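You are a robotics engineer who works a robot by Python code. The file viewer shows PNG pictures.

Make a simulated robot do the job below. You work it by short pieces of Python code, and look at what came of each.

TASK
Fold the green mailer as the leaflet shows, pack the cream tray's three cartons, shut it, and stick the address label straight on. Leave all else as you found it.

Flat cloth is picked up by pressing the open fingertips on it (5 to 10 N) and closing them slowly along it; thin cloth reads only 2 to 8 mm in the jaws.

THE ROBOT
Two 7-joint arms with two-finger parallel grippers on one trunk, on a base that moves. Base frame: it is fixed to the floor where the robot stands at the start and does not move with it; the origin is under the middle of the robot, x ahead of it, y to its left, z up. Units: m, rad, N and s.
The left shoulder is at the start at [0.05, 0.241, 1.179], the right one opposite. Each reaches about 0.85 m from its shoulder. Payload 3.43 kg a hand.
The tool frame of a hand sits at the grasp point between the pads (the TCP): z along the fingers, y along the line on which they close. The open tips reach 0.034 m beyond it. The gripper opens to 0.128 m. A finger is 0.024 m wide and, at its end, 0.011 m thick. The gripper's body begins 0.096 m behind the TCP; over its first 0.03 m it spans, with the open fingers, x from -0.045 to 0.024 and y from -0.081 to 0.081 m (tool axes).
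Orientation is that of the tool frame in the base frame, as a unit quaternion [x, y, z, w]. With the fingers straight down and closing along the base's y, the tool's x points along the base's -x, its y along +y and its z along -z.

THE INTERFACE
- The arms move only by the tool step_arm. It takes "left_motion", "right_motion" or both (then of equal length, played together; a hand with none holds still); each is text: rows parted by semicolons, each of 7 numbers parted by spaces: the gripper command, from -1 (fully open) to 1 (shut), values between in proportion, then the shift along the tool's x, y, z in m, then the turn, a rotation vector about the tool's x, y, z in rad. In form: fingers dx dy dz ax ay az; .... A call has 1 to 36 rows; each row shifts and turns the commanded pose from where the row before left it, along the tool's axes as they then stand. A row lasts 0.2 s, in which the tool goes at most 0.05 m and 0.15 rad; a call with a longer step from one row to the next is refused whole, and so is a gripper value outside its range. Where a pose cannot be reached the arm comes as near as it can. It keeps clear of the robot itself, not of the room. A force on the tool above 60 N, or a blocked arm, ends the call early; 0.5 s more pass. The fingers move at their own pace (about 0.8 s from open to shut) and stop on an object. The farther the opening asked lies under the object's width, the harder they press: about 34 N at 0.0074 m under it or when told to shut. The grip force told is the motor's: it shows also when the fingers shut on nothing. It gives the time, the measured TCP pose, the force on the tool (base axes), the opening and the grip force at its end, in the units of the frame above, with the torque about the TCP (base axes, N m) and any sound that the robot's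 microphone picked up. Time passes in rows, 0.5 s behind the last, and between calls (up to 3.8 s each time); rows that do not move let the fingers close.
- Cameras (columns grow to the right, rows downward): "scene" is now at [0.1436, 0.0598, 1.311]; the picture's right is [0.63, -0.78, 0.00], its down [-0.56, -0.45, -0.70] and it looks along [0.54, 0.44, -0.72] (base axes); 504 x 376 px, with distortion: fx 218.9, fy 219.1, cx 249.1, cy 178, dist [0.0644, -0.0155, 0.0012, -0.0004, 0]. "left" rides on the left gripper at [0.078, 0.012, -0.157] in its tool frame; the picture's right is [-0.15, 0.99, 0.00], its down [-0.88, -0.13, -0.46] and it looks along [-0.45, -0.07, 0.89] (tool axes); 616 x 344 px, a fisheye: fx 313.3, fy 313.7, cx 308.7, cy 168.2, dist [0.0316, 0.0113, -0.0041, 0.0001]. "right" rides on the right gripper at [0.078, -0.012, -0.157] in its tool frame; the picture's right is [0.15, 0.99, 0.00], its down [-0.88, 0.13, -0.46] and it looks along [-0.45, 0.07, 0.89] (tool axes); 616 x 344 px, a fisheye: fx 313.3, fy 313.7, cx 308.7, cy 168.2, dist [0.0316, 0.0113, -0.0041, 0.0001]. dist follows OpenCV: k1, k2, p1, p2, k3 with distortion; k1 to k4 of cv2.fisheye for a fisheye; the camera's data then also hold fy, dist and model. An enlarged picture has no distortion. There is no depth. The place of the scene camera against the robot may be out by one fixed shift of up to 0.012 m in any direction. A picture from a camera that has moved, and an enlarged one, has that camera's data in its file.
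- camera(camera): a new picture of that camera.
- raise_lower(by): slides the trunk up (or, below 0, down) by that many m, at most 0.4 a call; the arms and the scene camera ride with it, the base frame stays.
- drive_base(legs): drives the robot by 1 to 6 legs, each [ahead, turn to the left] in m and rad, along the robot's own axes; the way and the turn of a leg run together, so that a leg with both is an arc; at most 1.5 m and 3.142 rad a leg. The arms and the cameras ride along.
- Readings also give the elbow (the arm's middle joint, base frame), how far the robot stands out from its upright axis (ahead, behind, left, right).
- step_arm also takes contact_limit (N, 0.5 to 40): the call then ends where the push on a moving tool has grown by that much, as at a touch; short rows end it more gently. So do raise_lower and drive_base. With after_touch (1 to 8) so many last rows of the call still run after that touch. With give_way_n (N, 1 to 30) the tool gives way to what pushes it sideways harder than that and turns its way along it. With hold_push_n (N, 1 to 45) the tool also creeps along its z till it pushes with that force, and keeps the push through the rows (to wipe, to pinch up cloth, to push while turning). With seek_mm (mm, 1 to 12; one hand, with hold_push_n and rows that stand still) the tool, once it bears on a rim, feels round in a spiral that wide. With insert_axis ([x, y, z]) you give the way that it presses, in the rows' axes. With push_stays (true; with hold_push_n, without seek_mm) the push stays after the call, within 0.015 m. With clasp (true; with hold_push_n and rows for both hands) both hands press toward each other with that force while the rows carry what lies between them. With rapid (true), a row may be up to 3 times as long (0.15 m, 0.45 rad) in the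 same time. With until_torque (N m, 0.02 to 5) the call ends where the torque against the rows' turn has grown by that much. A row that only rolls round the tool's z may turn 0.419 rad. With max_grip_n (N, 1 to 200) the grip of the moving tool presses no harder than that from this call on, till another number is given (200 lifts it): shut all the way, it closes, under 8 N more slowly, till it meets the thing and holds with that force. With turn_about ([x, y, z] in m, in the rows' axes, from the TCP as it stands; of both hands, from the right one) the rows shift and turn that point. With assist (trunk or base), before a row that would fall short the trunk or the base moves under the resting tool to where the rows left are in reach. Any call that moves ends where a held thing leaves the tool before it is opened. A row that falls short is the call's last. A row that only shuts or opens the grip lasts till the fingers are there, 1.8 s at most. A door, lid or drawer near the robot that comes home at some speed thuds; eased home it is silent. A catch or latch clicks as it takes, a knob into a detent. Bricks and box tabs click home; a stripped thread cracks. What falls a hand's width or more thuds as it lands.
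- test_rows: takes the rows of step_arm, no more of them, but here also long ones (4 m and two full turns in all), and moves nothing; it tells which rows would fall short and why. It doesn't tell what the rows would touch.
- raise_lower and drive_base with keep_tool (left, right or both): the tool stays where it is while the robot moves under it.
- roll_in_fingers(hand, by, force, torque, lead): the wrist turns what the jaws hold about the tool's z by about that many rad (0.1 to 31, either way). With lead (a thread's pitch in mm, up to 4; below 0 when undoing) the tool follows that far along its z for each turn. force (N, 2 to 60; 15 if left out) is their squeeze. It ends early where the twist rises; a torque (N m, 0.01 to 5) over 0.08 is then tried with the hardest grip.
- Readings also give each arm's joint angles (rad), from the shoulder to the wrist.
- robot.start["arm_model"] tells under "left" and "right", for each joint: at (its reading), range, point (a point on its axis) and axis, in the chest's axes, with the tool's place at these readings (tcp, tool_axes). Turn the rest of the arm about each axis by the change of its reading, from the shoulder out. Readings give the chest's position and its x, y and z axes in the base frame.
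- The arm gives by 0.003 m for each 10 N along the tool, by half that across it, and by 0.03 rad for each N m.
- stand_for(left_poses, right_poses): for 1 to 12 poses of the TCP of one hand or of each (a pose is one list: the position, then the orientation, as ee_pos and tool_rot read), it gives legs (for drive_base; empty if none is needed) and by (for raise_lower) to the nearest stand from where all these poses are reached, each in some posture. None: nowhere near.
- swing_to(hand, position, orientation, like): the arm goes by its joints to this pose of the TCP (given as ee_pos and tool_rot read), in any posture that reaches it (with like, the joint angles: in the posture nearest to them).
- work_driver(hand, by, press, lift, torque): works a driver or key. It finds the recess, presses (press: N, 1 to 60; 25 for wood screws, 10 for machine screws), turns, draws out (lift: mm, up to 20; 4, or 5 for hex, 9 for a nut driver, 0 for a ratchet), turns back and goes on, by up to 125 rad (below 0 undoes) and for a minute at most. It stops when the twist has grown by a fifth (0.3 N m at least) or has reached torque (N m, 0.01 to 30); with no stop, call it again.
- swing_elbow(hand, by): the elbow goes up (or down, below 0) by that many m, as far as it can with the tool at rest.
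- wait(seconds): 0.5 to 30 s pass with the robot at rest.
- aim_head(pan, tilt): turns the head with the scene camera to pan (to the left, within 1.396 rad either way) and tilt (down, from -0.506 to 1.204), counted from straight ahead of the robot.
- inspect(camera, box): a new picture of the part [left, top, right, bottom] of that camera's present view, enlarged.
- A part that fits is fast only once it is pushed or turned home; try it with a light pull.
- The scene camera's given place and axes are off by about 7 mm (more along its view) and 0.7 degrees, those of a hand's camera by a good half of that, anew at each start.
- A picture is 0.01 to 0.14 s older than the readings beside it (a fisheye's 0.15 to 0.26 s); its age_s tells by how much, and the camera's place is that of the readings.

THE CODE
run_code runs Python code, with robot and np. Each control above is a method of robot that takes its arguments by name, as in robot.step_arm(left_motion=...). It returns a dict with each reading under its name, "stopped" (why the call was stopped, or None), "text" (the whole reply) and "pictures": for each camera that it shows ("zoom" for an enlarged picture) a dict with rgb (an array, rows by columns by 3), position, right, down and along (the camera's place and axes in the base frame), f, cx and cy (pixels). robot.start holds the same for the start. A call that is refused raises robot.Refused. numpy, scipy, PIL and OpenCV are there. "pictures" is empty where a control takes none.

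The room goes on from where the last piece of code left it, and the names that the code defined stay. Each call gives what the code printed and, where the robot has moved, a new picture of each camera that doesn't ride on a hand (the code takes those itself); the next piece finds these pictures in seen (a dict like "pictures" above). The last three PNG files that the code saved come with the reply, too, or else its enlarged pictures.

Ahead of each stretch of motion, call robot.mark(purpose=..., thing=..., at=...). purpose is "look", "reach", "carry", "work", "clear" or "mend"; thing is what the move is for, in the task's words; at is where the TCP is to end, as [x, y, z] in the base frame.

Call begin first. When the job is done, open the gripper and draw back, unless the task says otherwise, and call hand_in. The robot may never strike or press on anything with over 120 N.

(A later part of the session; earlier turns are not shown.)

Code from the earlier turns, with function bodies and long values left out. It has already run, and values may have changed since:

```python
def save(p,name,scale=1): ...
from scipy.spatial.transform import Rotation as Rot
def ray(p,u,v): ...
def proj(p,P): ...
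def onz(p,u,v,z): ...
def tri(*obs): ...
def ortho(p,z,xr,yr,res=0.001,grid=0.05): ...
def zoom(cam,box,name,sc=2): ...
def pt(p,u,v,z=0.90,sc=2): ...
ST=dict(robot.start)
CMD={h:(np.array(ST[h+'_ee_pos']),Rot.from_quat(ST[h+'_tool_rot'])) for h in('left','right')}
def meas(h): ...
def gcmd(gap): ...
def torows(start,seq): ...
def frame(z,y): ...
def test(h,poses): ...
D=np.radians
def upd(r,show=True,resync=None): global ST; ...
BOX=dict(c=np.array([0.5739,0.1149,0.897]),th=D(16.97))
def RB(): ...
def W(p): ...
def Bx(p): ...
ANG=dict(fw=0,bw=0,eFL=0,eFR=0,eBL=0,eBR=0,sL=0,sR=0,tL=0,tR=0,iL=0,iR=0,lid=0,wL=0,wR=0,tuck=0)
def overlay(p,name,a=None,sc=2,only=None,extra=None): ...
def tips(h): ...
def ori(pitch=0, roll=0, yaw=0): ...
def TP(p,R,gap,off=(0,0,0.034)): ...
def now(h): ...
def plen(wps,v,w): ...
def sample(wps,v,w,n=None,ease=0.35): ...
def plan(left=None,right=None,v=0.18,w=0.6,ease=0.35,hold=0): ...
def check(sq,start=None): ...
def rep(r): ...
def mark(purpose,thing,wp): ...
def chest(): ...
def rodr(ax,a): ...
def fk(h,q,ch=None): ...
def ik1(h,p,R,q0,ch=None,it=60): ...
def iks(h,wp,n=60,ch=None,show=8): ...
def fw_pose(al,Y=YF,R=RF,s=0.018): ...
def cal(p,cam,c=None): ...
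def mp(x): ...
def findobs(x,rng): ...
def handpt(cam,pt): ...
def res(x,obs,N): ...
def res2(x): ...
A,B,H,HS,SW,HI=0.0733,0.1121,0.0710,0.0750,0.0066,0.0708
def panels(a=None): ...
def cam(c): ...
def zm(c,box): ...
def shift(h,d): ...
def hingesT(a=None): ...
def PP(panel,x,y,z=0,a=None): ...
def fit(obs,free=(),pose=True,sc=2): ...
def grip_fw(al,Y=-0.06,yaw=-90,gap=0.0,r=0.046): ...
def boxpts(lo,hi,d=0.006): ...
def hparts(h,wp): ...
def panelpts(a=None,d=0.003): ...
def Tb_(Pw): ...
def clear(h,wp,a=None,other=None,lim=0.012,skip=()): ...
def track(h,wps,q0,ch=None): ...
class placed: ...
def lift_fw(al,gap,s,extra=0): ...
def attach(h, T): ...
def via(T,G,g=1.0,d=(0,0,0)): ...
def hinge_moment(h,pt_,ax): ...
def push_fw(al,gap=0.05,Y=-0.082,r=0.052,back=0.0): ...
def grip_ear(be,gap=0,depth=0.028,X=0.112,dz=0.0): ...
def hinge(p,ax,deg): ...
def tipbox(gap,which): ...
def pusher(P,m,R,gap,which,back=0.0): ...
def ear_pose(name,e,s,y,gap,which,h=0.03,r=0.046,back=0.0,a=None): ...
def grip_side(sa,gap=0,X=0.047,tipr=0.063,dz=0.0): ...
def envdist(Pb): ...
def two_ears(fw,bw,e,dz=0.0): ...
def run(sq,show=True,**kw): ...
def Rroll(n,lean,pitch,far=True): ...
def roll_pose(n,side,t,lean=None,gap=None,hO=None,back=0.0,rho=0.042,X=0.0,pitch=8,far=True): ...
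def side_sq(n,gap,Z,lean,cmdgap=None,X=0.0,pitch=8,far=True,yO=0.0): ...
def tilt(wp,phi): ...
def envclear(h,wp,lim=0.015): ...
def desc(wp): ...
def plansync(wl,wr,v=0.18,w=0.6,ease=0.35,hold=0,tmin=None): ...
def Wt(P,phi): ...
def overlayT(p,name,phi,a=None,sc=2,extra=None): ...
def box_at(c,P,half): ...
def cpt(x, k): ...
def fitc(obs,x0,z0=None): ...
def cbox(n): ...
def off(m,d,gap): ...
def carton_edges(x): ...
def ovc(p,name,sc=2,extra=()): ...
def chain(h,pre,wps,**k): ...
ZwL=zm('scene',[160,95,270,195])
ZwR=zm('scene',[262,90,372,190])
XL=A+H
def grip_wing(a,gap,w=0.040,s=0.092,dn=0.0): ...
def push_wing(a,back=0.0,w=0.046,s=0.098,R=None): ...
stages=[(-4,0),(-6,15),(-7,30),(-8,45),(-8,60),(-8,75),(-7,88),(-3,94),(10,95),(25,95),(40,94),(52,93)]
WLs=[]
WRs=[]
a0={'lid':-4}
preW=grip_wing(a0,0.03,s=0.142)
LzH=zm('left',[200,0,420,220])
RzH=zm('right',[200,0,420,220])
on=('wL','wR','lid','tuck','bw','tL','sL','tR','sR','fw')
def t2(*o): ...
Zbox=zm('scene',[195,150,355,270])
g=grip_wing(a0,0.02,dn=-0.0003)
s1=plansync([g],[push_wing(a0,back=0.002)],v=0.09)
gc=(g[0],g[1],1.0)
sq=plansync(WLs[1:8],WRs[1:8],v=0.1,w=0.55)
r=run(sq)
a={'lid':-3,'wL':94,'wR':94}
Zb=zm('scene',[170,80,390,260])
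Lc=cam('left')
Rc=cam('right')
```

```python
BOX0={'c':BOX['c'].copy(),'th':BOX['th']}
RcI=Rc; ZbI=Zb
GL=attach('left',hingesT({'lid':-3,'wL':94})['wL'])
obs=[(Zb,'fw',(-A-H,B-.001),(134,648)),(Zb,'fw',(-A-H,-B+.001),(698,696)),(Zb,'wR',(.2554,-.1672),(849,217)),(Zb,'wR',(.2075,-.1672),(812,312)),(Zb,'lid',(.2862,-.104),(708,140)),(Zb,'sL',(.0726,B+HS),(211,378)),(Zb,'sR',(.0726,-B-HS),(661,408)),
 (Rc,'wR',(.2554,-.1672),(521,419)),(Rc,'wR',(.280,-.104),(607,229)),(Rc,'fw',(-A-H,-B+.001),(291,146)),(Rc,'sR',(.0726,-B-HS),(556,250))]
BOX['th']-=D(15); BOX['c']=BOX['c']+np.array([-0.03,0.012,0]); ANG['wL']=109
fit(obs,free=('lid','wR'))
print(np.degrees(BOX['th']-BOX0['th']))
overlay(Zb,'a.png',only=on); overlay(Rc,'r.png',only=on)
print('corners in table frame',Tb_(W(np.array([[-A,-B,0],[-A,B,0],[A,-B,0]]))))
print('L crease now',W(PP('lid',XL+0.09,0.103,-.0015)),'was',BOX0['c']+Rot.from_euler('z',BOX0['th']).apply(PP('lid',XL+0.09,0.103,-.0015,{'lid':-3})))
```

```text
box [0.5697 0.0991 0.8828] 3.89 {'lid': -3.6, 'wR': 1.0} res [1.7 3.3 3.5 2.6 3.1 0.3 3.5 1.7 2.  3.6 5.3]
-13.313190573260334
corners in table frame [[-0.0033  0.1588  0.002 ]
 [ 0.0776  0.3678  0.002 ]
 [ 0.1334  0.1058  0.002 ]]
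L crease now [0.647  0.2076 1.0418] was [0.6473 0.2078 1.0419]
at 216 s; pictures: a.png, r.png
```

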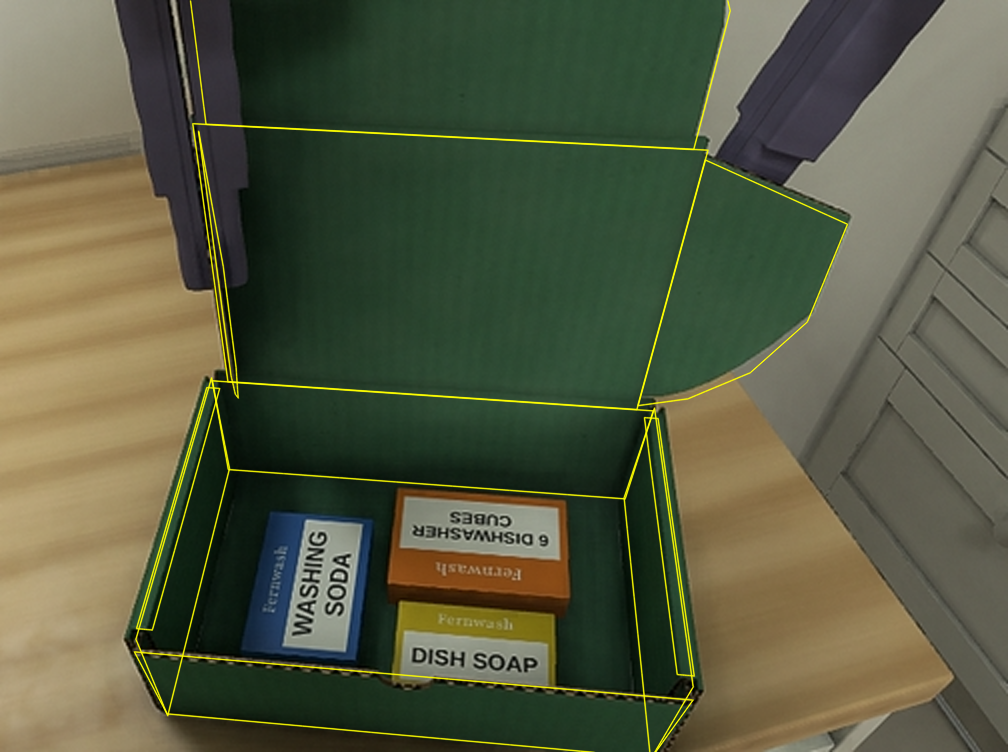

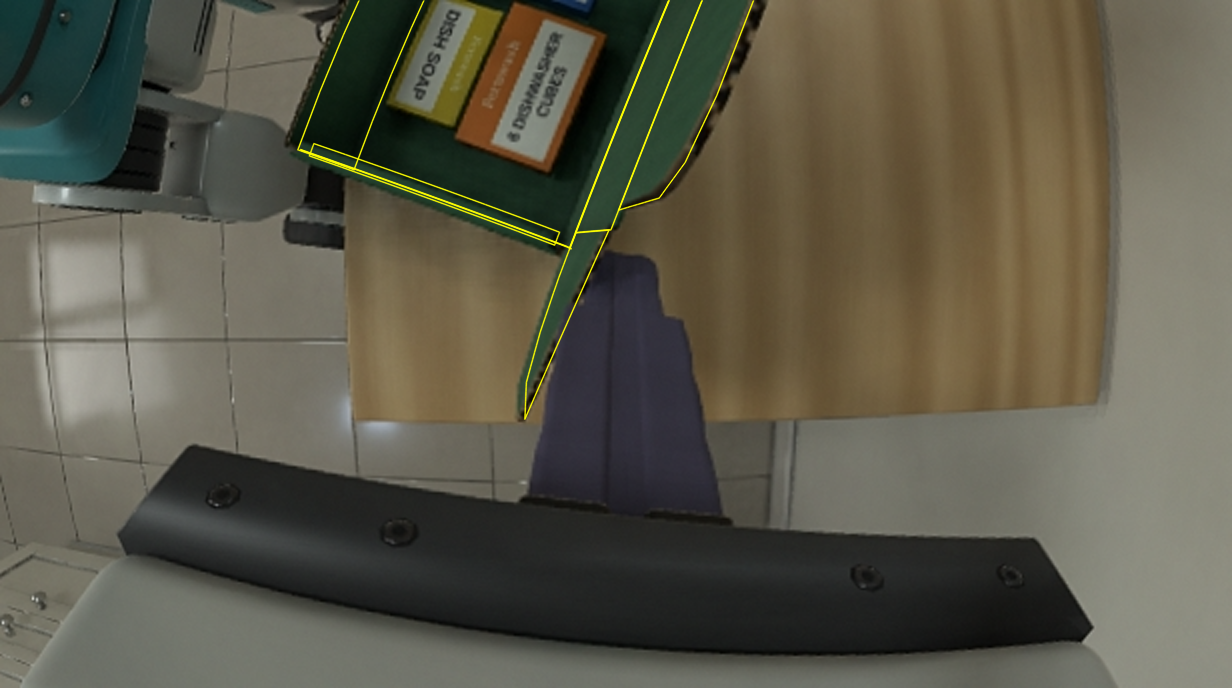

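```python
BOX1={'c':BOX['c'].copy(),'th':BOX['th']}; ANG['wL']=107.3
def grip_wingR(a,gap,w=0.040,s=0.092,dn=0.0,gam=0):
    T=hingesT(a)['wR']; tip=(T@[XL+s,-0.103-w,-0.0015+dn,1])[:3]; z=-T[:3,0]*np.cos(D(gam))-T[:3,1]*np.sin(D(gam)); x=T[:3,1]*np.cos(D(gam))-T[:3,0]*np.sin(D(gam)); R=Rot.from_matrix(np.stack([x,np.cross(z,x),z],1))
    return TP(tip,R,gap)
pre=grip_wingR({},0.04,s=0.140); print(desc(pre),clear('right',pre,other=now('left')))
def setbox(b): BOX['c']=b['c'].copy(); BOX['th']=b['th']
setbox(BOX0)
for gam in(0,6):
    L_=[];R_=[]
    for lid,ph in stages[:9]+[(20,94),(28,94),(33,94),(36,93),(40,93)]:
        a={'lid':lid,'wL':94,'wR':ph}; L_.append(grip_wing(a,0)); R_.append(grip_wingR(a,0,gam=gam))
        print(gam,lid,ph,clear('right',R_[-1],a,other=L_[-1],skip=('wR',)),end=' ; ')
    m,qs=track('right',R_,np.array(ST['right_joint angles'])); print(m,len(qs),len(R_)); print(np.round(qs[-5:],2))
    print(robot.test_rows(left_motion=torows(CMD['left'],[now('left')]*6+L_[6:]),right_motion=torows(CMD['right'],R_))['text'])
setbox(BOX1)
```

```text
tip [ 0.0888 -0.143   0.2089] z [-0.0976 -0.     -0.9952] y [ 0.9951 -0.0169 -0.0976] gap 0.0400 []
0 -4 0 [] ; 0 -6 15 [] ; 0 -7 30 [] ; 0 -8 45 [] ; 0 -8 60 [] ; 0 -8 75 [] ; 0 -7 88 [] ; 0 -3 94 [] ; 0 10 95 [] ; 0 20 94 [] ; 0 28 94 [] ; 0 33 94 [] ; 0 36 93 [] ; 0 40 93 [] ; None 12 14
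[[ 1.74  0.61 -1.38  1.55 -1.36  1.91  1.06]
 [ 1.74  0.76 -1.37  1.91 -1.47  1.78  1.25]
 [ 1.74  0.85 -1.37  2.16 -1.6   1.7   1.37]
 [ 1.72  0.9  -1.39  2.35 -1.75  1.65  1.49]
 [ 1.7   0.93 -1.42  2.45 -1.87  1.64  1.56]]
right hand would fall short: row 14 (row 14: joint 4 at its end (1 is at the shoulder); short by 0.011 m and 0.07 rad; the last pose is in reach with the trunk moved by -0.1 m; with assist the robot looks for a place from which the rows are in reach)
6 -4 0 [] ; 6 -6 15 ['cam-OTHER 27'] ; 6 -7 30 [] ; 6 -8 45 [] ; 6 -8 60 [] ; 6 -8 75 [] ; 6 -7 88 ['body-tuck 11'] ; 6 -3 94 ['body-tuck 10'] ; 6 10 95 ['body-tuck 10'] ; 6 20 94 ['body-tuck 10'] ; 6 28 94 ['body-tuck 10'] ; 6 33 94 ['body-tuck 10'] ; 6 36 93 ['body-tuck 10'] ; 6 40 93 ['body-tuck 10'] ; 0.0 14 14
[[ 1.9   0.83 -1.56  2.06 -1.45  1.61  1.29]
 [ 1.9   0.89 -1.58  2.25 -1.59  1.55  1.42]
 [ 1.89  0.92 -1.6   2.36 -1.7   1.53  1.51]
 [ 1.89  0.94 -1.62  2.42 -1.78  1.52  1.54]
 [ 1.87  0.95 -1.64  2.5  -1.89  1.52  1.62]]
every row is in reach
at 216 s; pictures: scene
```

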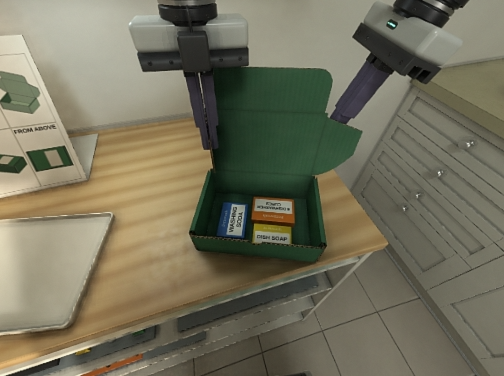

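```python
print(desc(now('right')))
wr=[TP([0.098,-0.121,0.185],RB().inv()*CMD['right'][1],0.0),TP([0.097,-0.136,0.212],ori(-3,-10,-90),0.015),pre]
t0=Bx(CMD['right'][0]+CMD['right'][1].apply([0,0,.034])); wr[0]=(CMD['right'][0]+RB().apply([0.007,-0.008,0.022]),CMD['right'][1],1.0); wr[1]=TP([t0[0]+0.004,-0.136,0.213],ori(-3,-9,-88),0.012)
sq=plan(right=wr,v=0.1,w=0.5)
for q in sq['right']: print(desc(q)[:30],clear('right',q,other=now('left')))
print(check(sq))
mark('mend','right lid wing of the green mailer',pre)
r=run(sq)
Zb=zm('scene',[170,80,390,260]); overlay(Zb,'a.png',only=on); Rc=cam('right'); overlay(Rc,'r.png',only=on,extra=tips('right'))
```

```text
tip [ 0.1003 -0.115   0.1663] z [-0.0788  0.3328 -0.9397] y [0.9731 0.2303 0.    ] gap 0.0000
tip [ 0.1033 -0.1178  0.1738]  ['f--lid 8', 'f--wR 4']
tip [ 0.1073 -0.1227  0.1875]  ['f--wR 7']
tip [ 0.1072 -0.1273  0.1981]  ['f--wR 6']
tip [ 0.1064 -0.1313  0.2075]  []
tip [ 0.1049 -0.1349  0.2127]  []
tip [ 0.101  -0.1386  0.2127]  []
tip [ 0.093  -0.1417  0.2108]  []
tip [ 0.0888 -0.143   0.2089]  []
every row is in reach
t 218.4 stopped: None ["right joints allow a turn about the tool's z of: [3.665, -2.618]"]
  left tip [0.0464 0.0922 0.1646] err [-0.0004  0.0007  0.    ] 0.008 F [ 1.4  1.9 -0.4] T [ 0.29  0.04 -0.07] gap 0.0017 grip 34.1 q [2.019, 0.178, -1.791, 1.309, -1.037, 1.609, 1.15]
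  right tip [ 0.087  -0.1437  0.2101] err [-0.002  -0.0007  0.0013] 0.006 F [-0.6  0.  -0.5] T [0.   0.02 0.01] gap 0.0399 grip 0.0 q [1.957, 0.726, -1.545, 1.564, -1.19, 1.887, -0.421]
  chest [0.1724, 0.0372, 1.1792]
at 218 s; pictures: scene, a.png, r.png
```

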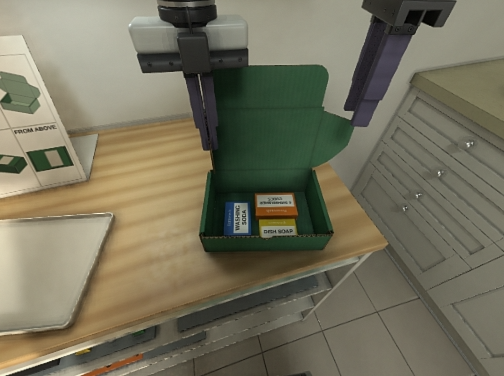

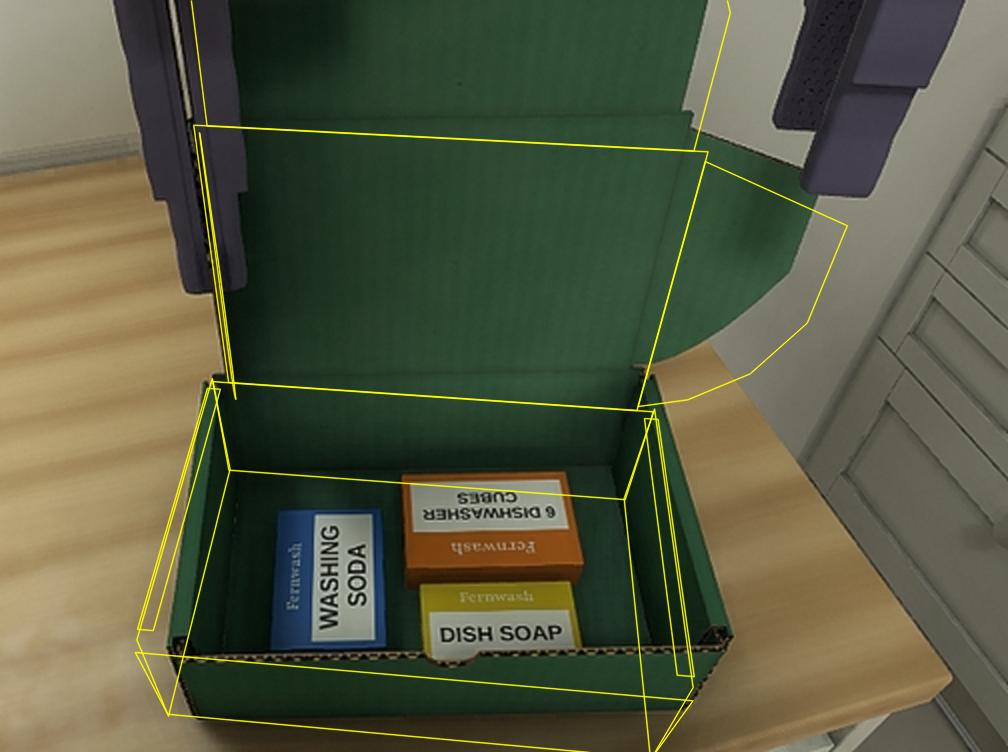

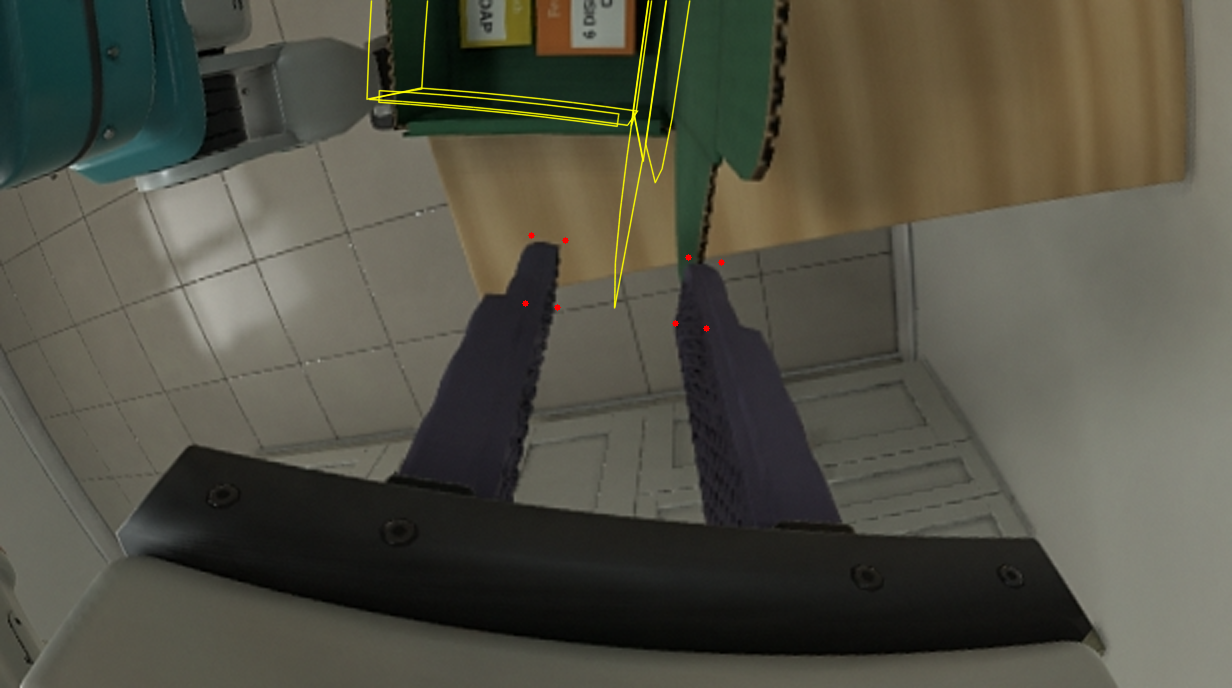

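```python
obs=[(Zb,'fw',(-A-H,B-.001),(177,655)),(Zb,'fw',(-A-H,-B+.001),(727,644)),(Zb,'wR',(.2075,-.1672),(790,272)),(Zb,'lid',(.2862,-.104),(691,114)),(Zb,'sL',(.0726,B+HS),(211,378)),(Zb,'sR',(.0726,-B-HS),(650,376)),
 (Rc,'wR',(.280,-.104),(713,165)),(Rc,'sR',(.0726,-B-HS),(669,130)),(Rc,'wR',((.2554,-.1672),(.280,-.104)),(699,258))]
BOX['th']+=D(6)
fit(obs,free=('lid','wR'))
dth=np.degrees(BOX['th']-BOX0['th']); ANG['wL']=94-dth; print(dth)
overlay(Zb,'a.png',only=on); overlay(Rc,'r.png',only=on)
print('L crease now',W(PP('lid',XL+0.09,0.103,-.0015)),'was',BOX0['c']+Rot.from_euler('z',BOX0['th']).apply(PP('lid',XL+0.09,0.103,-.0015,{'lid':-3})))
print(desc(now('right')),desc(grip_wingR({},0.03,s=0.135)))
```

```text
box [0.5818 0.092  0.8828] 10.36 {'lid': -3.4, 'wR': 0.1} res [0.8 1.8 1.2 3.1 1.2 1.8 0.3 1.9 1. ]
-6.843264610862106
L crease now [0.6461 0.2085 1.0419] was [0.6473 0.2078 1.0419]
tip [ 0.0614 -0.1429  0.2089] z [-0.097   0.011  -0.9952] y [ 0.9868 -0.1289 -0.0976] gap 0.0400 tip [ 0.0883 -0.143   0.2039] z [-0.0937 -0.     -0.9956] y [ 0.9956 -0.0025 -0.0937] gap 0.0300
at 218 s; pictures: a.png, r.png
```

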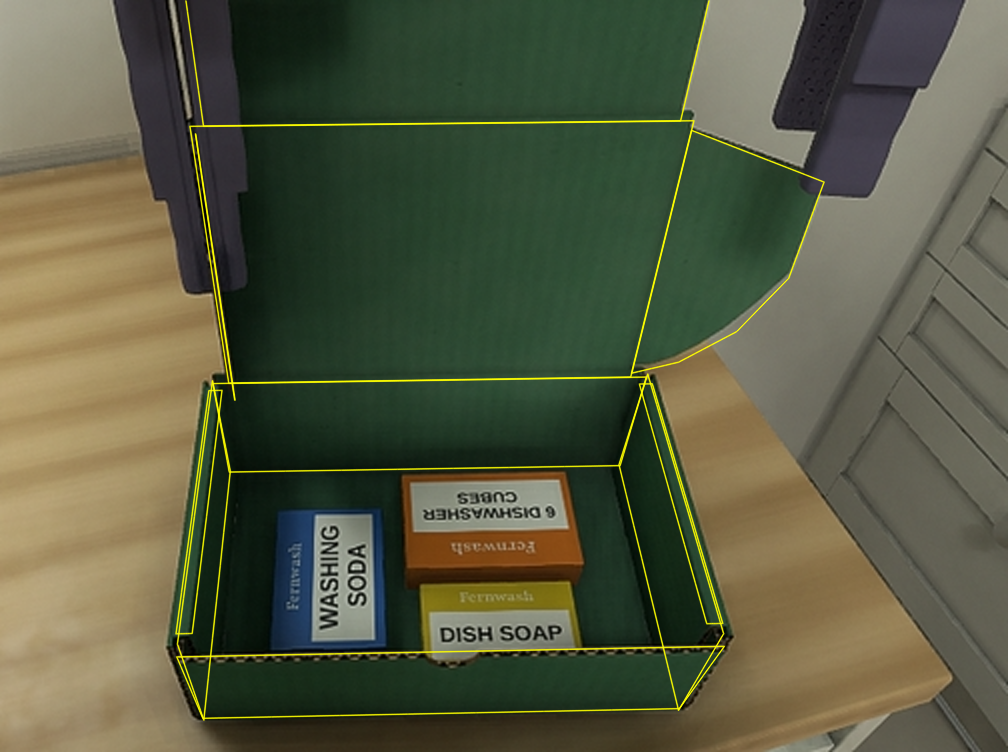

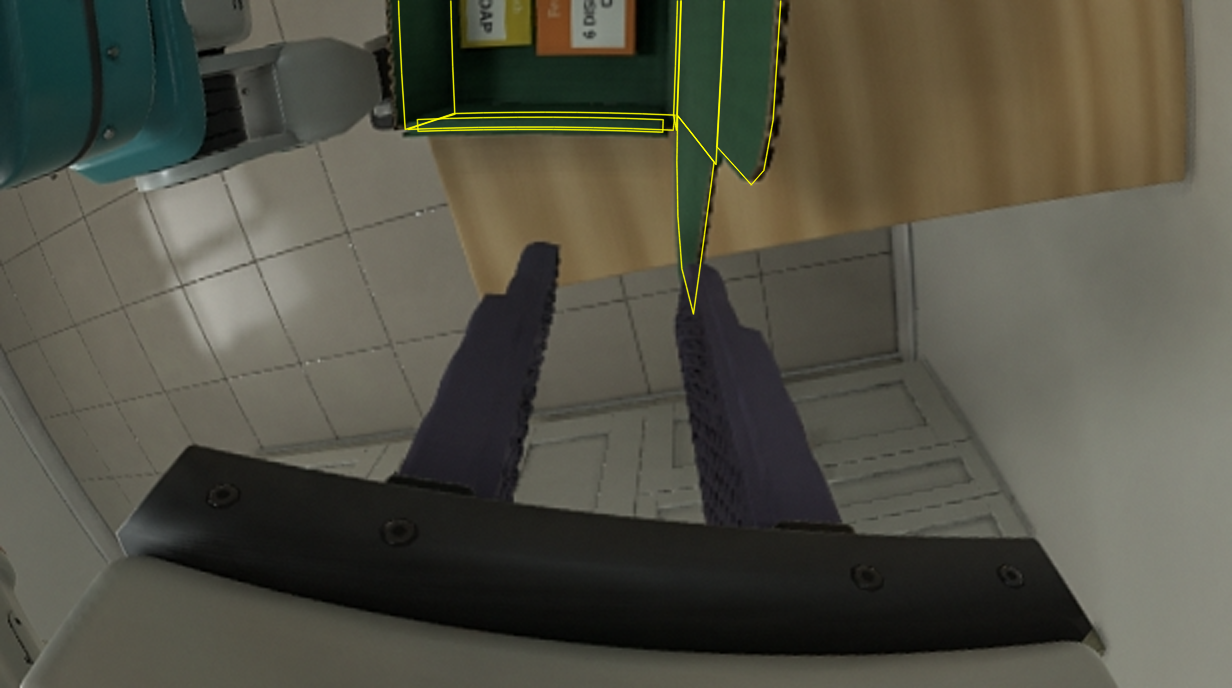

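```python
BOX2={'c':BOX['c'].copy(),'th':BOX['th']}; lid0=ANG['lid']
g=grip_wingR({},0.03)
sq=plan(right=[grip_wingR({},0.04,s=0.134),g],v=0.09); sq['right']+=[(g[0],g[1],1.0)]*3
mark('reach','right lid wing of the green mailer',g)
r=run(sq); assert not r['stopped'] and 0.001<ST['right_finger_gap']<0.005
WR2=[]
for f,ph in((.2,15),(.4,30),(.6,45),(.8,60),(.95,75),(1,88),(1,96)):
    BOX['th']=BOX2['th']+f*(BOX0['th']-BOX2['th']); BOX['c']=BOX2['c']+f*(BOX0['c']-BOX2['c'])
    a={'lid':lid0+f*(-3-lid0),'wR':ph,'wL':94}; WR2.append(grip_wingR(a,0.0)); print(ph,clear('right',WR2[-1],a,other=now('left'),skip=('wR',)))
setbox(BOX0); ANG.update(lid=-3,wL=94,wR=96)
sq=plan(right=WR2,v=0.1,w=0.55); t_=check(sq); print(len(sq['right']),t_); assert 'every row' in t_
mark('work','right lid wing of the green mailer',WR2[-1])
r=run(sq)
Zb=zm('scene',[170,80,390,260]); overlay(Zb,'a.png',only=on); Rc=cam('right'); overlay(Rc,'r.png',only=on)
```

```text
t 221.0 stopped: None ["right joints allow a turn about the tool's z of: [3.84, -2.443]"]
  left tip [0.0457 0.0952 0.1647] err [-0.0004  0.0004  0.0001] 0.009 F [0.8 0.5 0.1] T [ 0.27  0.07 -0.08] gap 0.0017 grip 33.6 q [2.018, 0.178, -1.791, 1.306, -1.035, 1.611, 1.148]
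  right tip [ 0.0822 -0.1421  0.1594] err [-0.0022  0.0008 -0.0016] 0.004 F [-0.3  0.3  0.3] T [ 0.   -0.1   0.01] gap 0.0019 grip 33.5 q [1.951, 0.705, -1.709, 1.532, -1.211, 1.744, -0.618]
  chest [0.1724, 0.0371, 1.1796]
15 []
30 []
45 []
60 []
75 []
88 []
96 ['body-OTHER 30']
16 every row is in reach
t 224.5 stopped: None ["right joints allow a turn about the tool's z of: [2.269, -4.014]"]
  left tip [0.0433 0.1002 0.1658] err [-0.0006  0.0001  0.0012] 0.009 F [ 0.5 -2.7 -0.7] T [ 0.03  0.04 -0.16] gap 0.0017 grip 33.9 q [2.016, 0.18, -1.789, 1.307, -1.035, 1.606, 1.147]
  right tip [ 0.0427 -0.0983  0.1646] err [-0.0016  0.0005  0.0001] 0.006 F [ 0.4  3.7 -0.8] T [-0.03  0.03  0.23] gap 0.0019 grip 34.0 q [2.075, 0.6, -1.864, 1.559, -1.093, 1.637, 0.998]
  chest [0.1724, 0.0372, 1.1792]
at 225 s; pictures: scene, a.png, r.png
```

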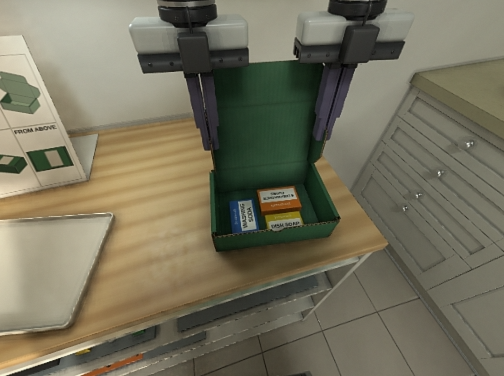

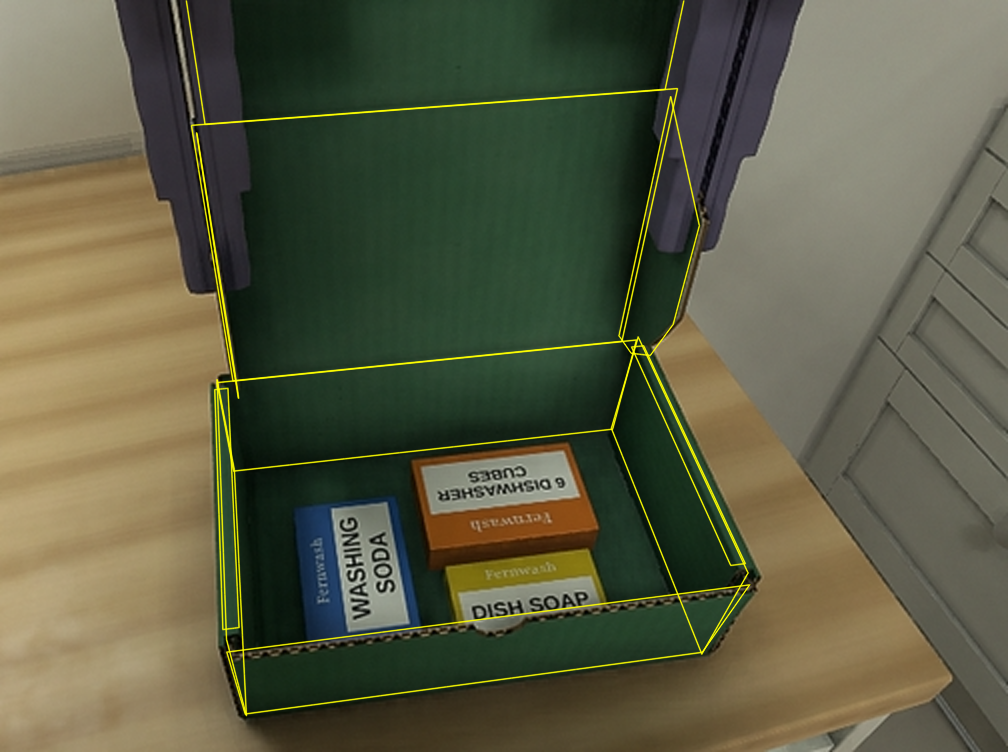

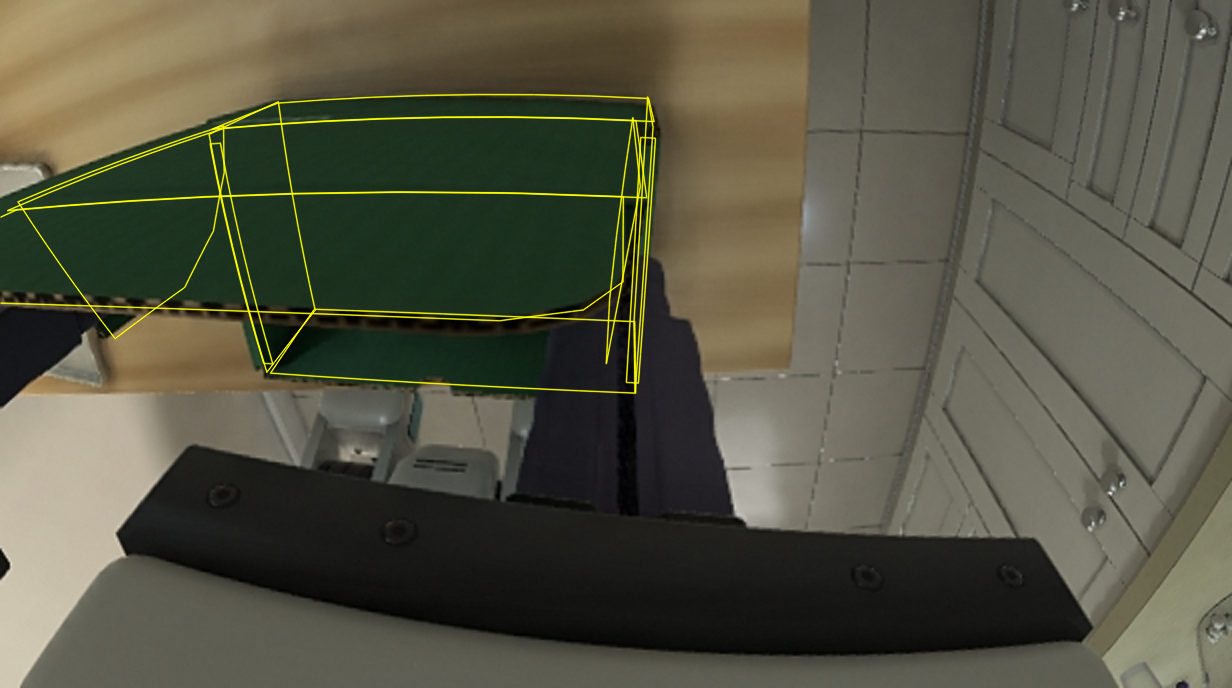

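```python
def dY(wp,d): return (wp[0]+RB().apply(d),wp[1],wp[2])
SL=0.08; L_=[];R_=[]
for lid,f in((5,.10),(14,.28),(24,.48),(34,.69),(43,.87),(50,1)):
    BOX['c']=BOX0['c']+RB().apply([SL*f,0,0]); a={'lid':lid,'wL':94,'wR':94}
    L_.append(dY(grip_wing(a,0),[0,-0.0008,-0.0005])); R_.append(dY(grip_wingR(a,0),[0,0.0006,-0.0005]))
    print(lid,clear('left',L_[-1],a,other=R_[-1],skip=('wL',)),clear('right',R_[-1],a,skip=('wR',)))
ANG.update(lid=50,wL=94,wR=94)
sq=plansync(L_,R_,v=0.08,w=0.4); t_=check(sq); print(len(sq['left']),t_)
print(Tb_(W(np.array([[-A,-B,0],[-A,B,0],[A,-B,0]]))))
assert 'every row' in t_
mark('work','lid of the green mailer',L_[-1])
r=run(sq)
Zb=zm('scene',[170,60,390,240]); overlay(Zb,'a.png',only=on); Rc=cam('right'); overlay(Rc,'r.png',only=on); Lc=cam('left'); overlay(Lc,'l.png',only=on)
```

```text
5 [] []
14 [] []
24 [] []
34 [] []
43 [] []
50 [] []
14 every row is in reach
[[0.1163 0.0998 0.002 ]
 [0.1469 0.3219 0.002 ]
 [0.2615 0.0798 0.002 ]]
t 227.7 stopped: None ["left joints allow a turn about the tool's z of: [2.793, -1.396]", "right joints allow a turn about the tool's z of: [2.094, -5.236]"]
  left tip [-0.0213  0.0995  0.1022] err [-0.0019  0.0003  0.0015] 0.007 F [-1.   0.2  2.6] T [ 0.1   0.09 -0.02] gap 0.0017 grip 33.7 q [2.173, 0.112, -2.105, 2.175, -2.101, 1.267, 2.278]
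  right tip [-0.0219 -0.0991  0.1005] err [-0.0027  0.0005 -0.0004] 0.003 F [-0.1  0.  -2.4] T [-0.2   0.07 -0.01] gap 0.0019 grip 34.3 q [2.014, 0.84, -2.107, 2.473, -2.412, 1.323, 1.89]
  chest [0.1722, 0.0369, 1.1793]
at 228 s; pictures: scene, a.png, r.png, l.png
```

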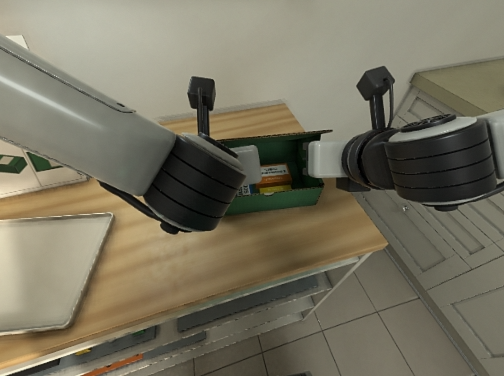

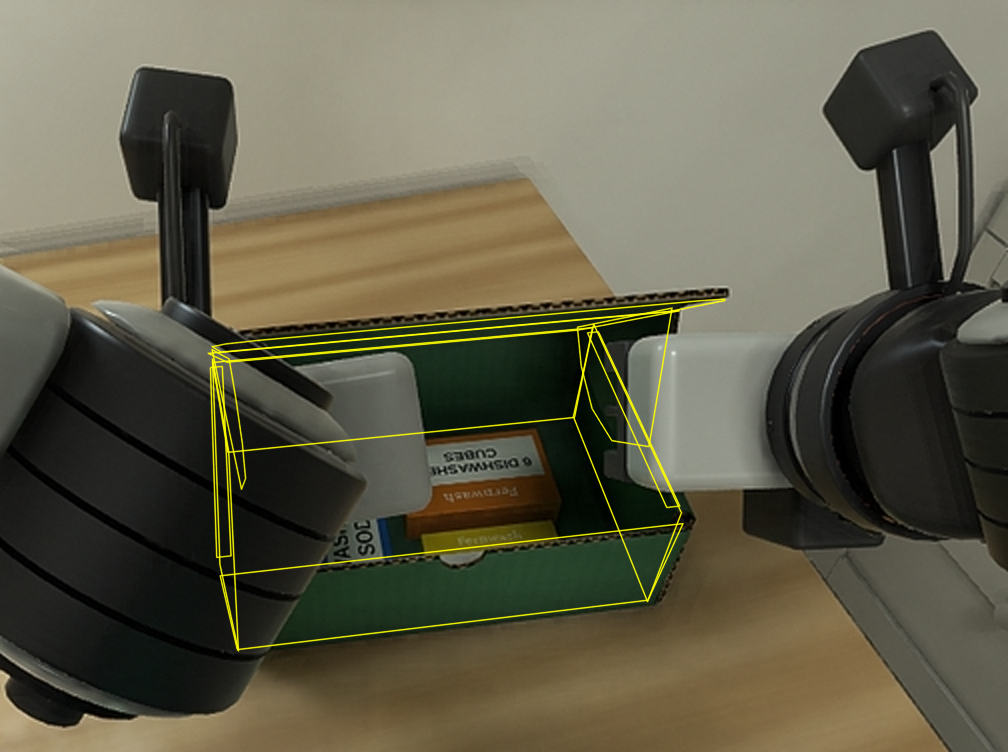

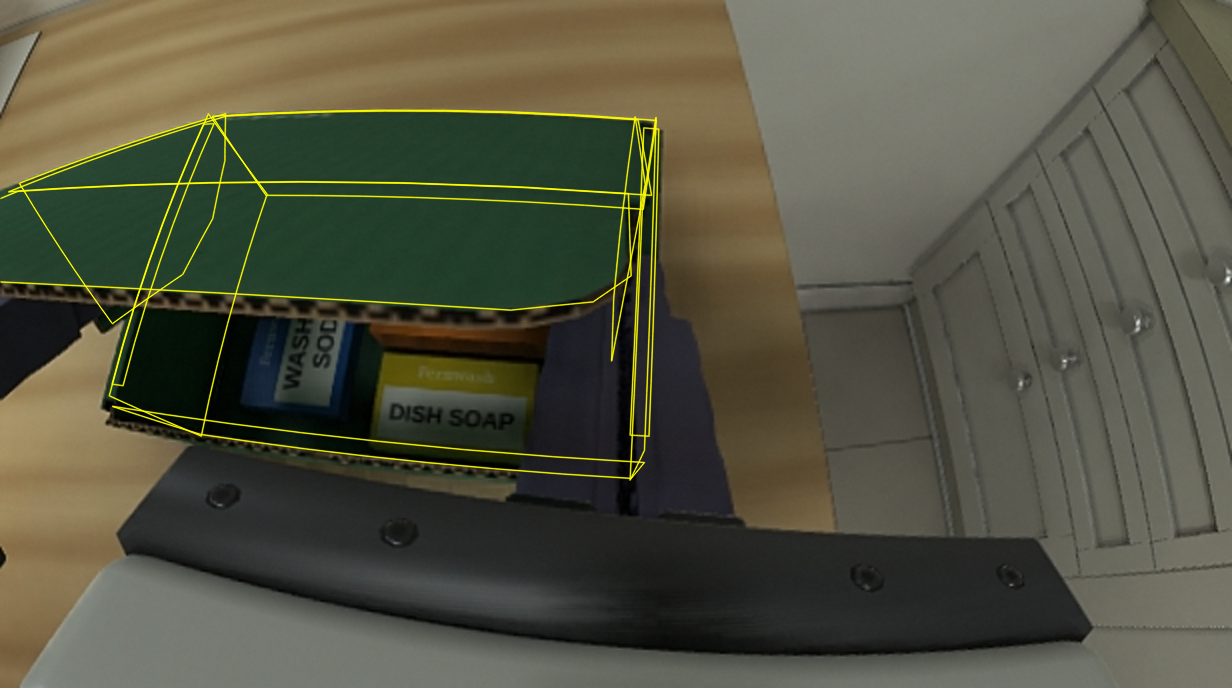

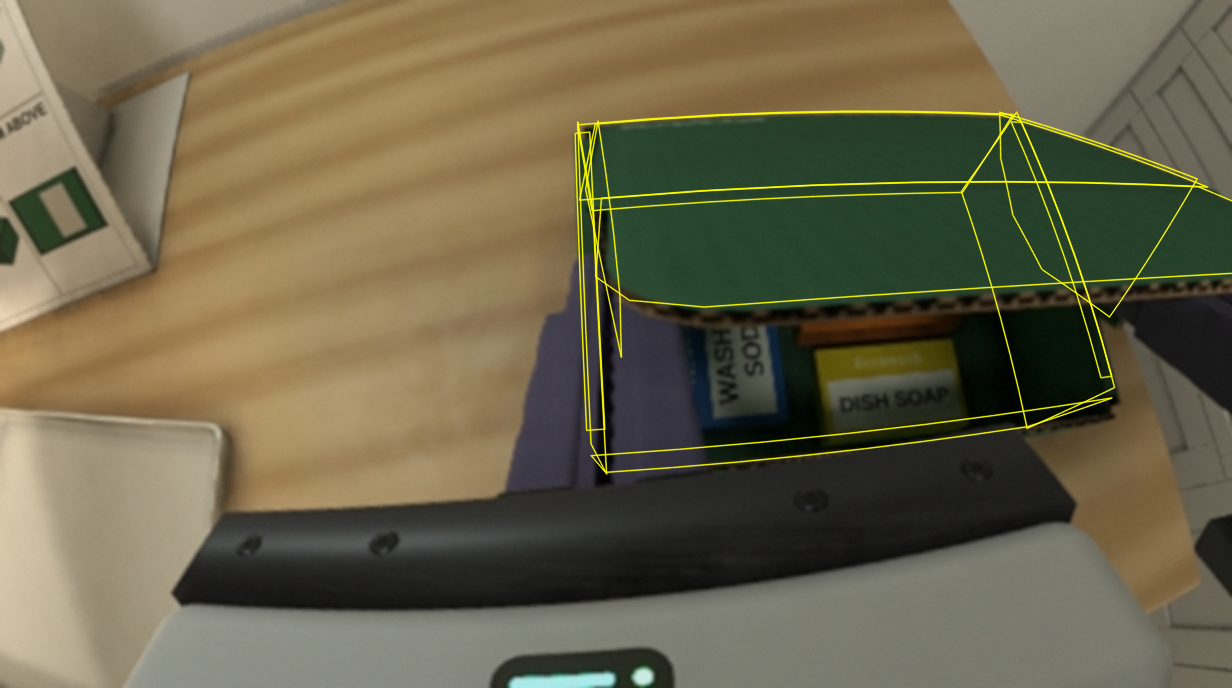

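```python
BOX['c']=W([-0.002,-0.0005,0])
def hold_R(dz=0.0,gap=0.06,roll=-18,X=0.0,edge=(-0.1158,0.0745),inset=0.0065):
    R=ori(0,roll,-90); xh=R.apply([1,0,0])
    tip=np.array([X,edge[0],edge[1]+dz])-xh*(0.012-inset)
    return TP(tip,R,gap)
aR={'wR':88.5}
mR=meas('right'); tR=Bx(mR[0]+mR[1].apply([0,0,.034])); u=-(RB().inv()*mR[1]).apply([0,0,1]); print(tR,u)
rel=[(mR[0]+RB().apply([0,-0.002,0]),mR[1],gcmd(0.018))]*2
wr=[TP(tR+u*0.02+[0,-0.003,0],ori(42,0,180),0.018),TP(tR+u*0.042+[0,-0.005,-0.002],ori(35,-2,180),0.018),TP(tR+u*0.046+[0.002,-0.035,-0.004],ori(28,-7,-175),0.018),TP([-0.03,-0.158,0.118],ori(13,-15,-140),0.03),TP([-0.005,-0.142,0.10],ori(2,-18,-98),0.06),hold_R(0.012)]
sq={'right':chain('right',rel,wr,v=0.12,w=0.6)}
print(len(sq['right']),check(sq))
for q in sq['right']: print(desc(q)[:30],clear('right',q,aR,other=now('left'),lim=0.012))
print(clear('right',hold_R(),aR),clear('right',hold_R(),{'wR':88.5,'lid':92,'tuck':90}))
```

```text
[-0.0199 -0.0986  0.1005] [-0.745   0.0009  0.6671]
20 every row is in reach
tip [-0.0199 -0.1006  0.1005]  ['f+-wR 5', 'f--wR 11']
tip [-0.0199 -0.1006  0.1005]  ['f+-wR 5', 'f--wR 11']
tip [-0.0254 -0.1007  0.1056]  ['f+-wR 5', 'f--wR 11']
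tip [-0.0383 -0.1016  0.1168]  ['f+-wR 7', 'f--wR 11']
tip [-0.0517 -0.1045  0.1267]  ['f--tuck 12', 'f--wR 11']
tip [-0.0529 -0.1275  0.1275]  ['f--wR 11']
tip [-0.0496 -0.1379  0.1268]  []
tip [-0.0454 -0.1441  0.1257]  []
tip [-0.0412 -0.1493  0.124 ]  []
tip [-0.0371 -0.1533  0.1221]  []
tip [-0.0333 -0.1563  0.12  ]  []
tip [-0.0299 -0.158   0.1179]  []
tip [-0.0254 -0.1585  0.1162]  []
tip [-0.0205 -0.1579  0.1143]  []
tip [-0.0156 -0.1562  0.1121]  []
tip [-0.0111 -0.1533  0.1093]  []
tip [-0.0075 -0.149   0.1057]  []
tip [-0.0052 -0.1433  0.101 ]  []
tip [-0.0022 -0.1303  0.0915]  []
tip [ 0.     -0.121   0.0848]  ['f+-lid 10', 'f+-wR 7', 'f--wR 6']
['f+-eBR 7', 'f+-sR 3', 'f+-tR 3', 'f+-iR 5', 'f+-wR 6', 'f--eFR 6', 'f--sR 3', 'f--tR 3', 'f--iR 5', 'f--wR 6'] ['f+-lid 10', 'f+-eBR 7', 'f+-sR 3', 'f+-tR 3', 'f+-iR 5', 'f+-wR 10', 'f--lid 10', 'f--eFR 6', 'f--sR 3', 'f--tR 3', 'f--iR 5', 'f--wR 10']
at 228 s; pictures: scene
```

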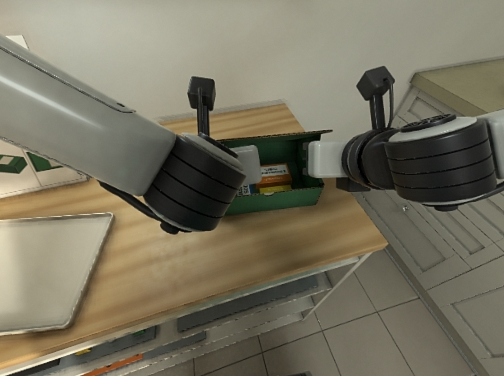

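```python
mark('reach','right side wall of the green mailer, to steady it',hold_R())
r=run(sq)
ANG['wR']=88.5
Rc=cam('right'); RzJ=zm('right',[170,20,450,300]); overlay(RzJ,'r.png',only=on,extra=tips('right')); Zb=zm('scene',[240,110,360,230]); overlay(Zb,'a.png',only=on,extra=tips('right'))
```

```text
t 232.1 stopped: None ["right joints allow a turn about the tool's z of: [4.189, -2.094]"]
  left tip [-0.0192  0.1003  0.1019] err [-0.0018  0.0006  0.0011] 0.007 F [-0.8 -1.5  2.1] T [ 0.11 -0.1  -0.07] gap 0.0017 grip 34.1 q [2.168, 0.11, -2.11, 2.176, -2.11, 1.271, 2.285]
  right tip [-0.0021 -0.1196  0.0846] err [-0.0022  0.0013 -0.0002] 0.005 F [ 0.5 -0.3 -0.3] T [ 0.02 -0.03  0.05] gap 0.0599 grip 0.1 q [1.906, 0.859, -1.911, 1.611, -1.105, 1.278, -0.918]
  chest [0.1718, 0.0365, 1.1824]
at 232 s; pictures: scene, r.png, a.png
```

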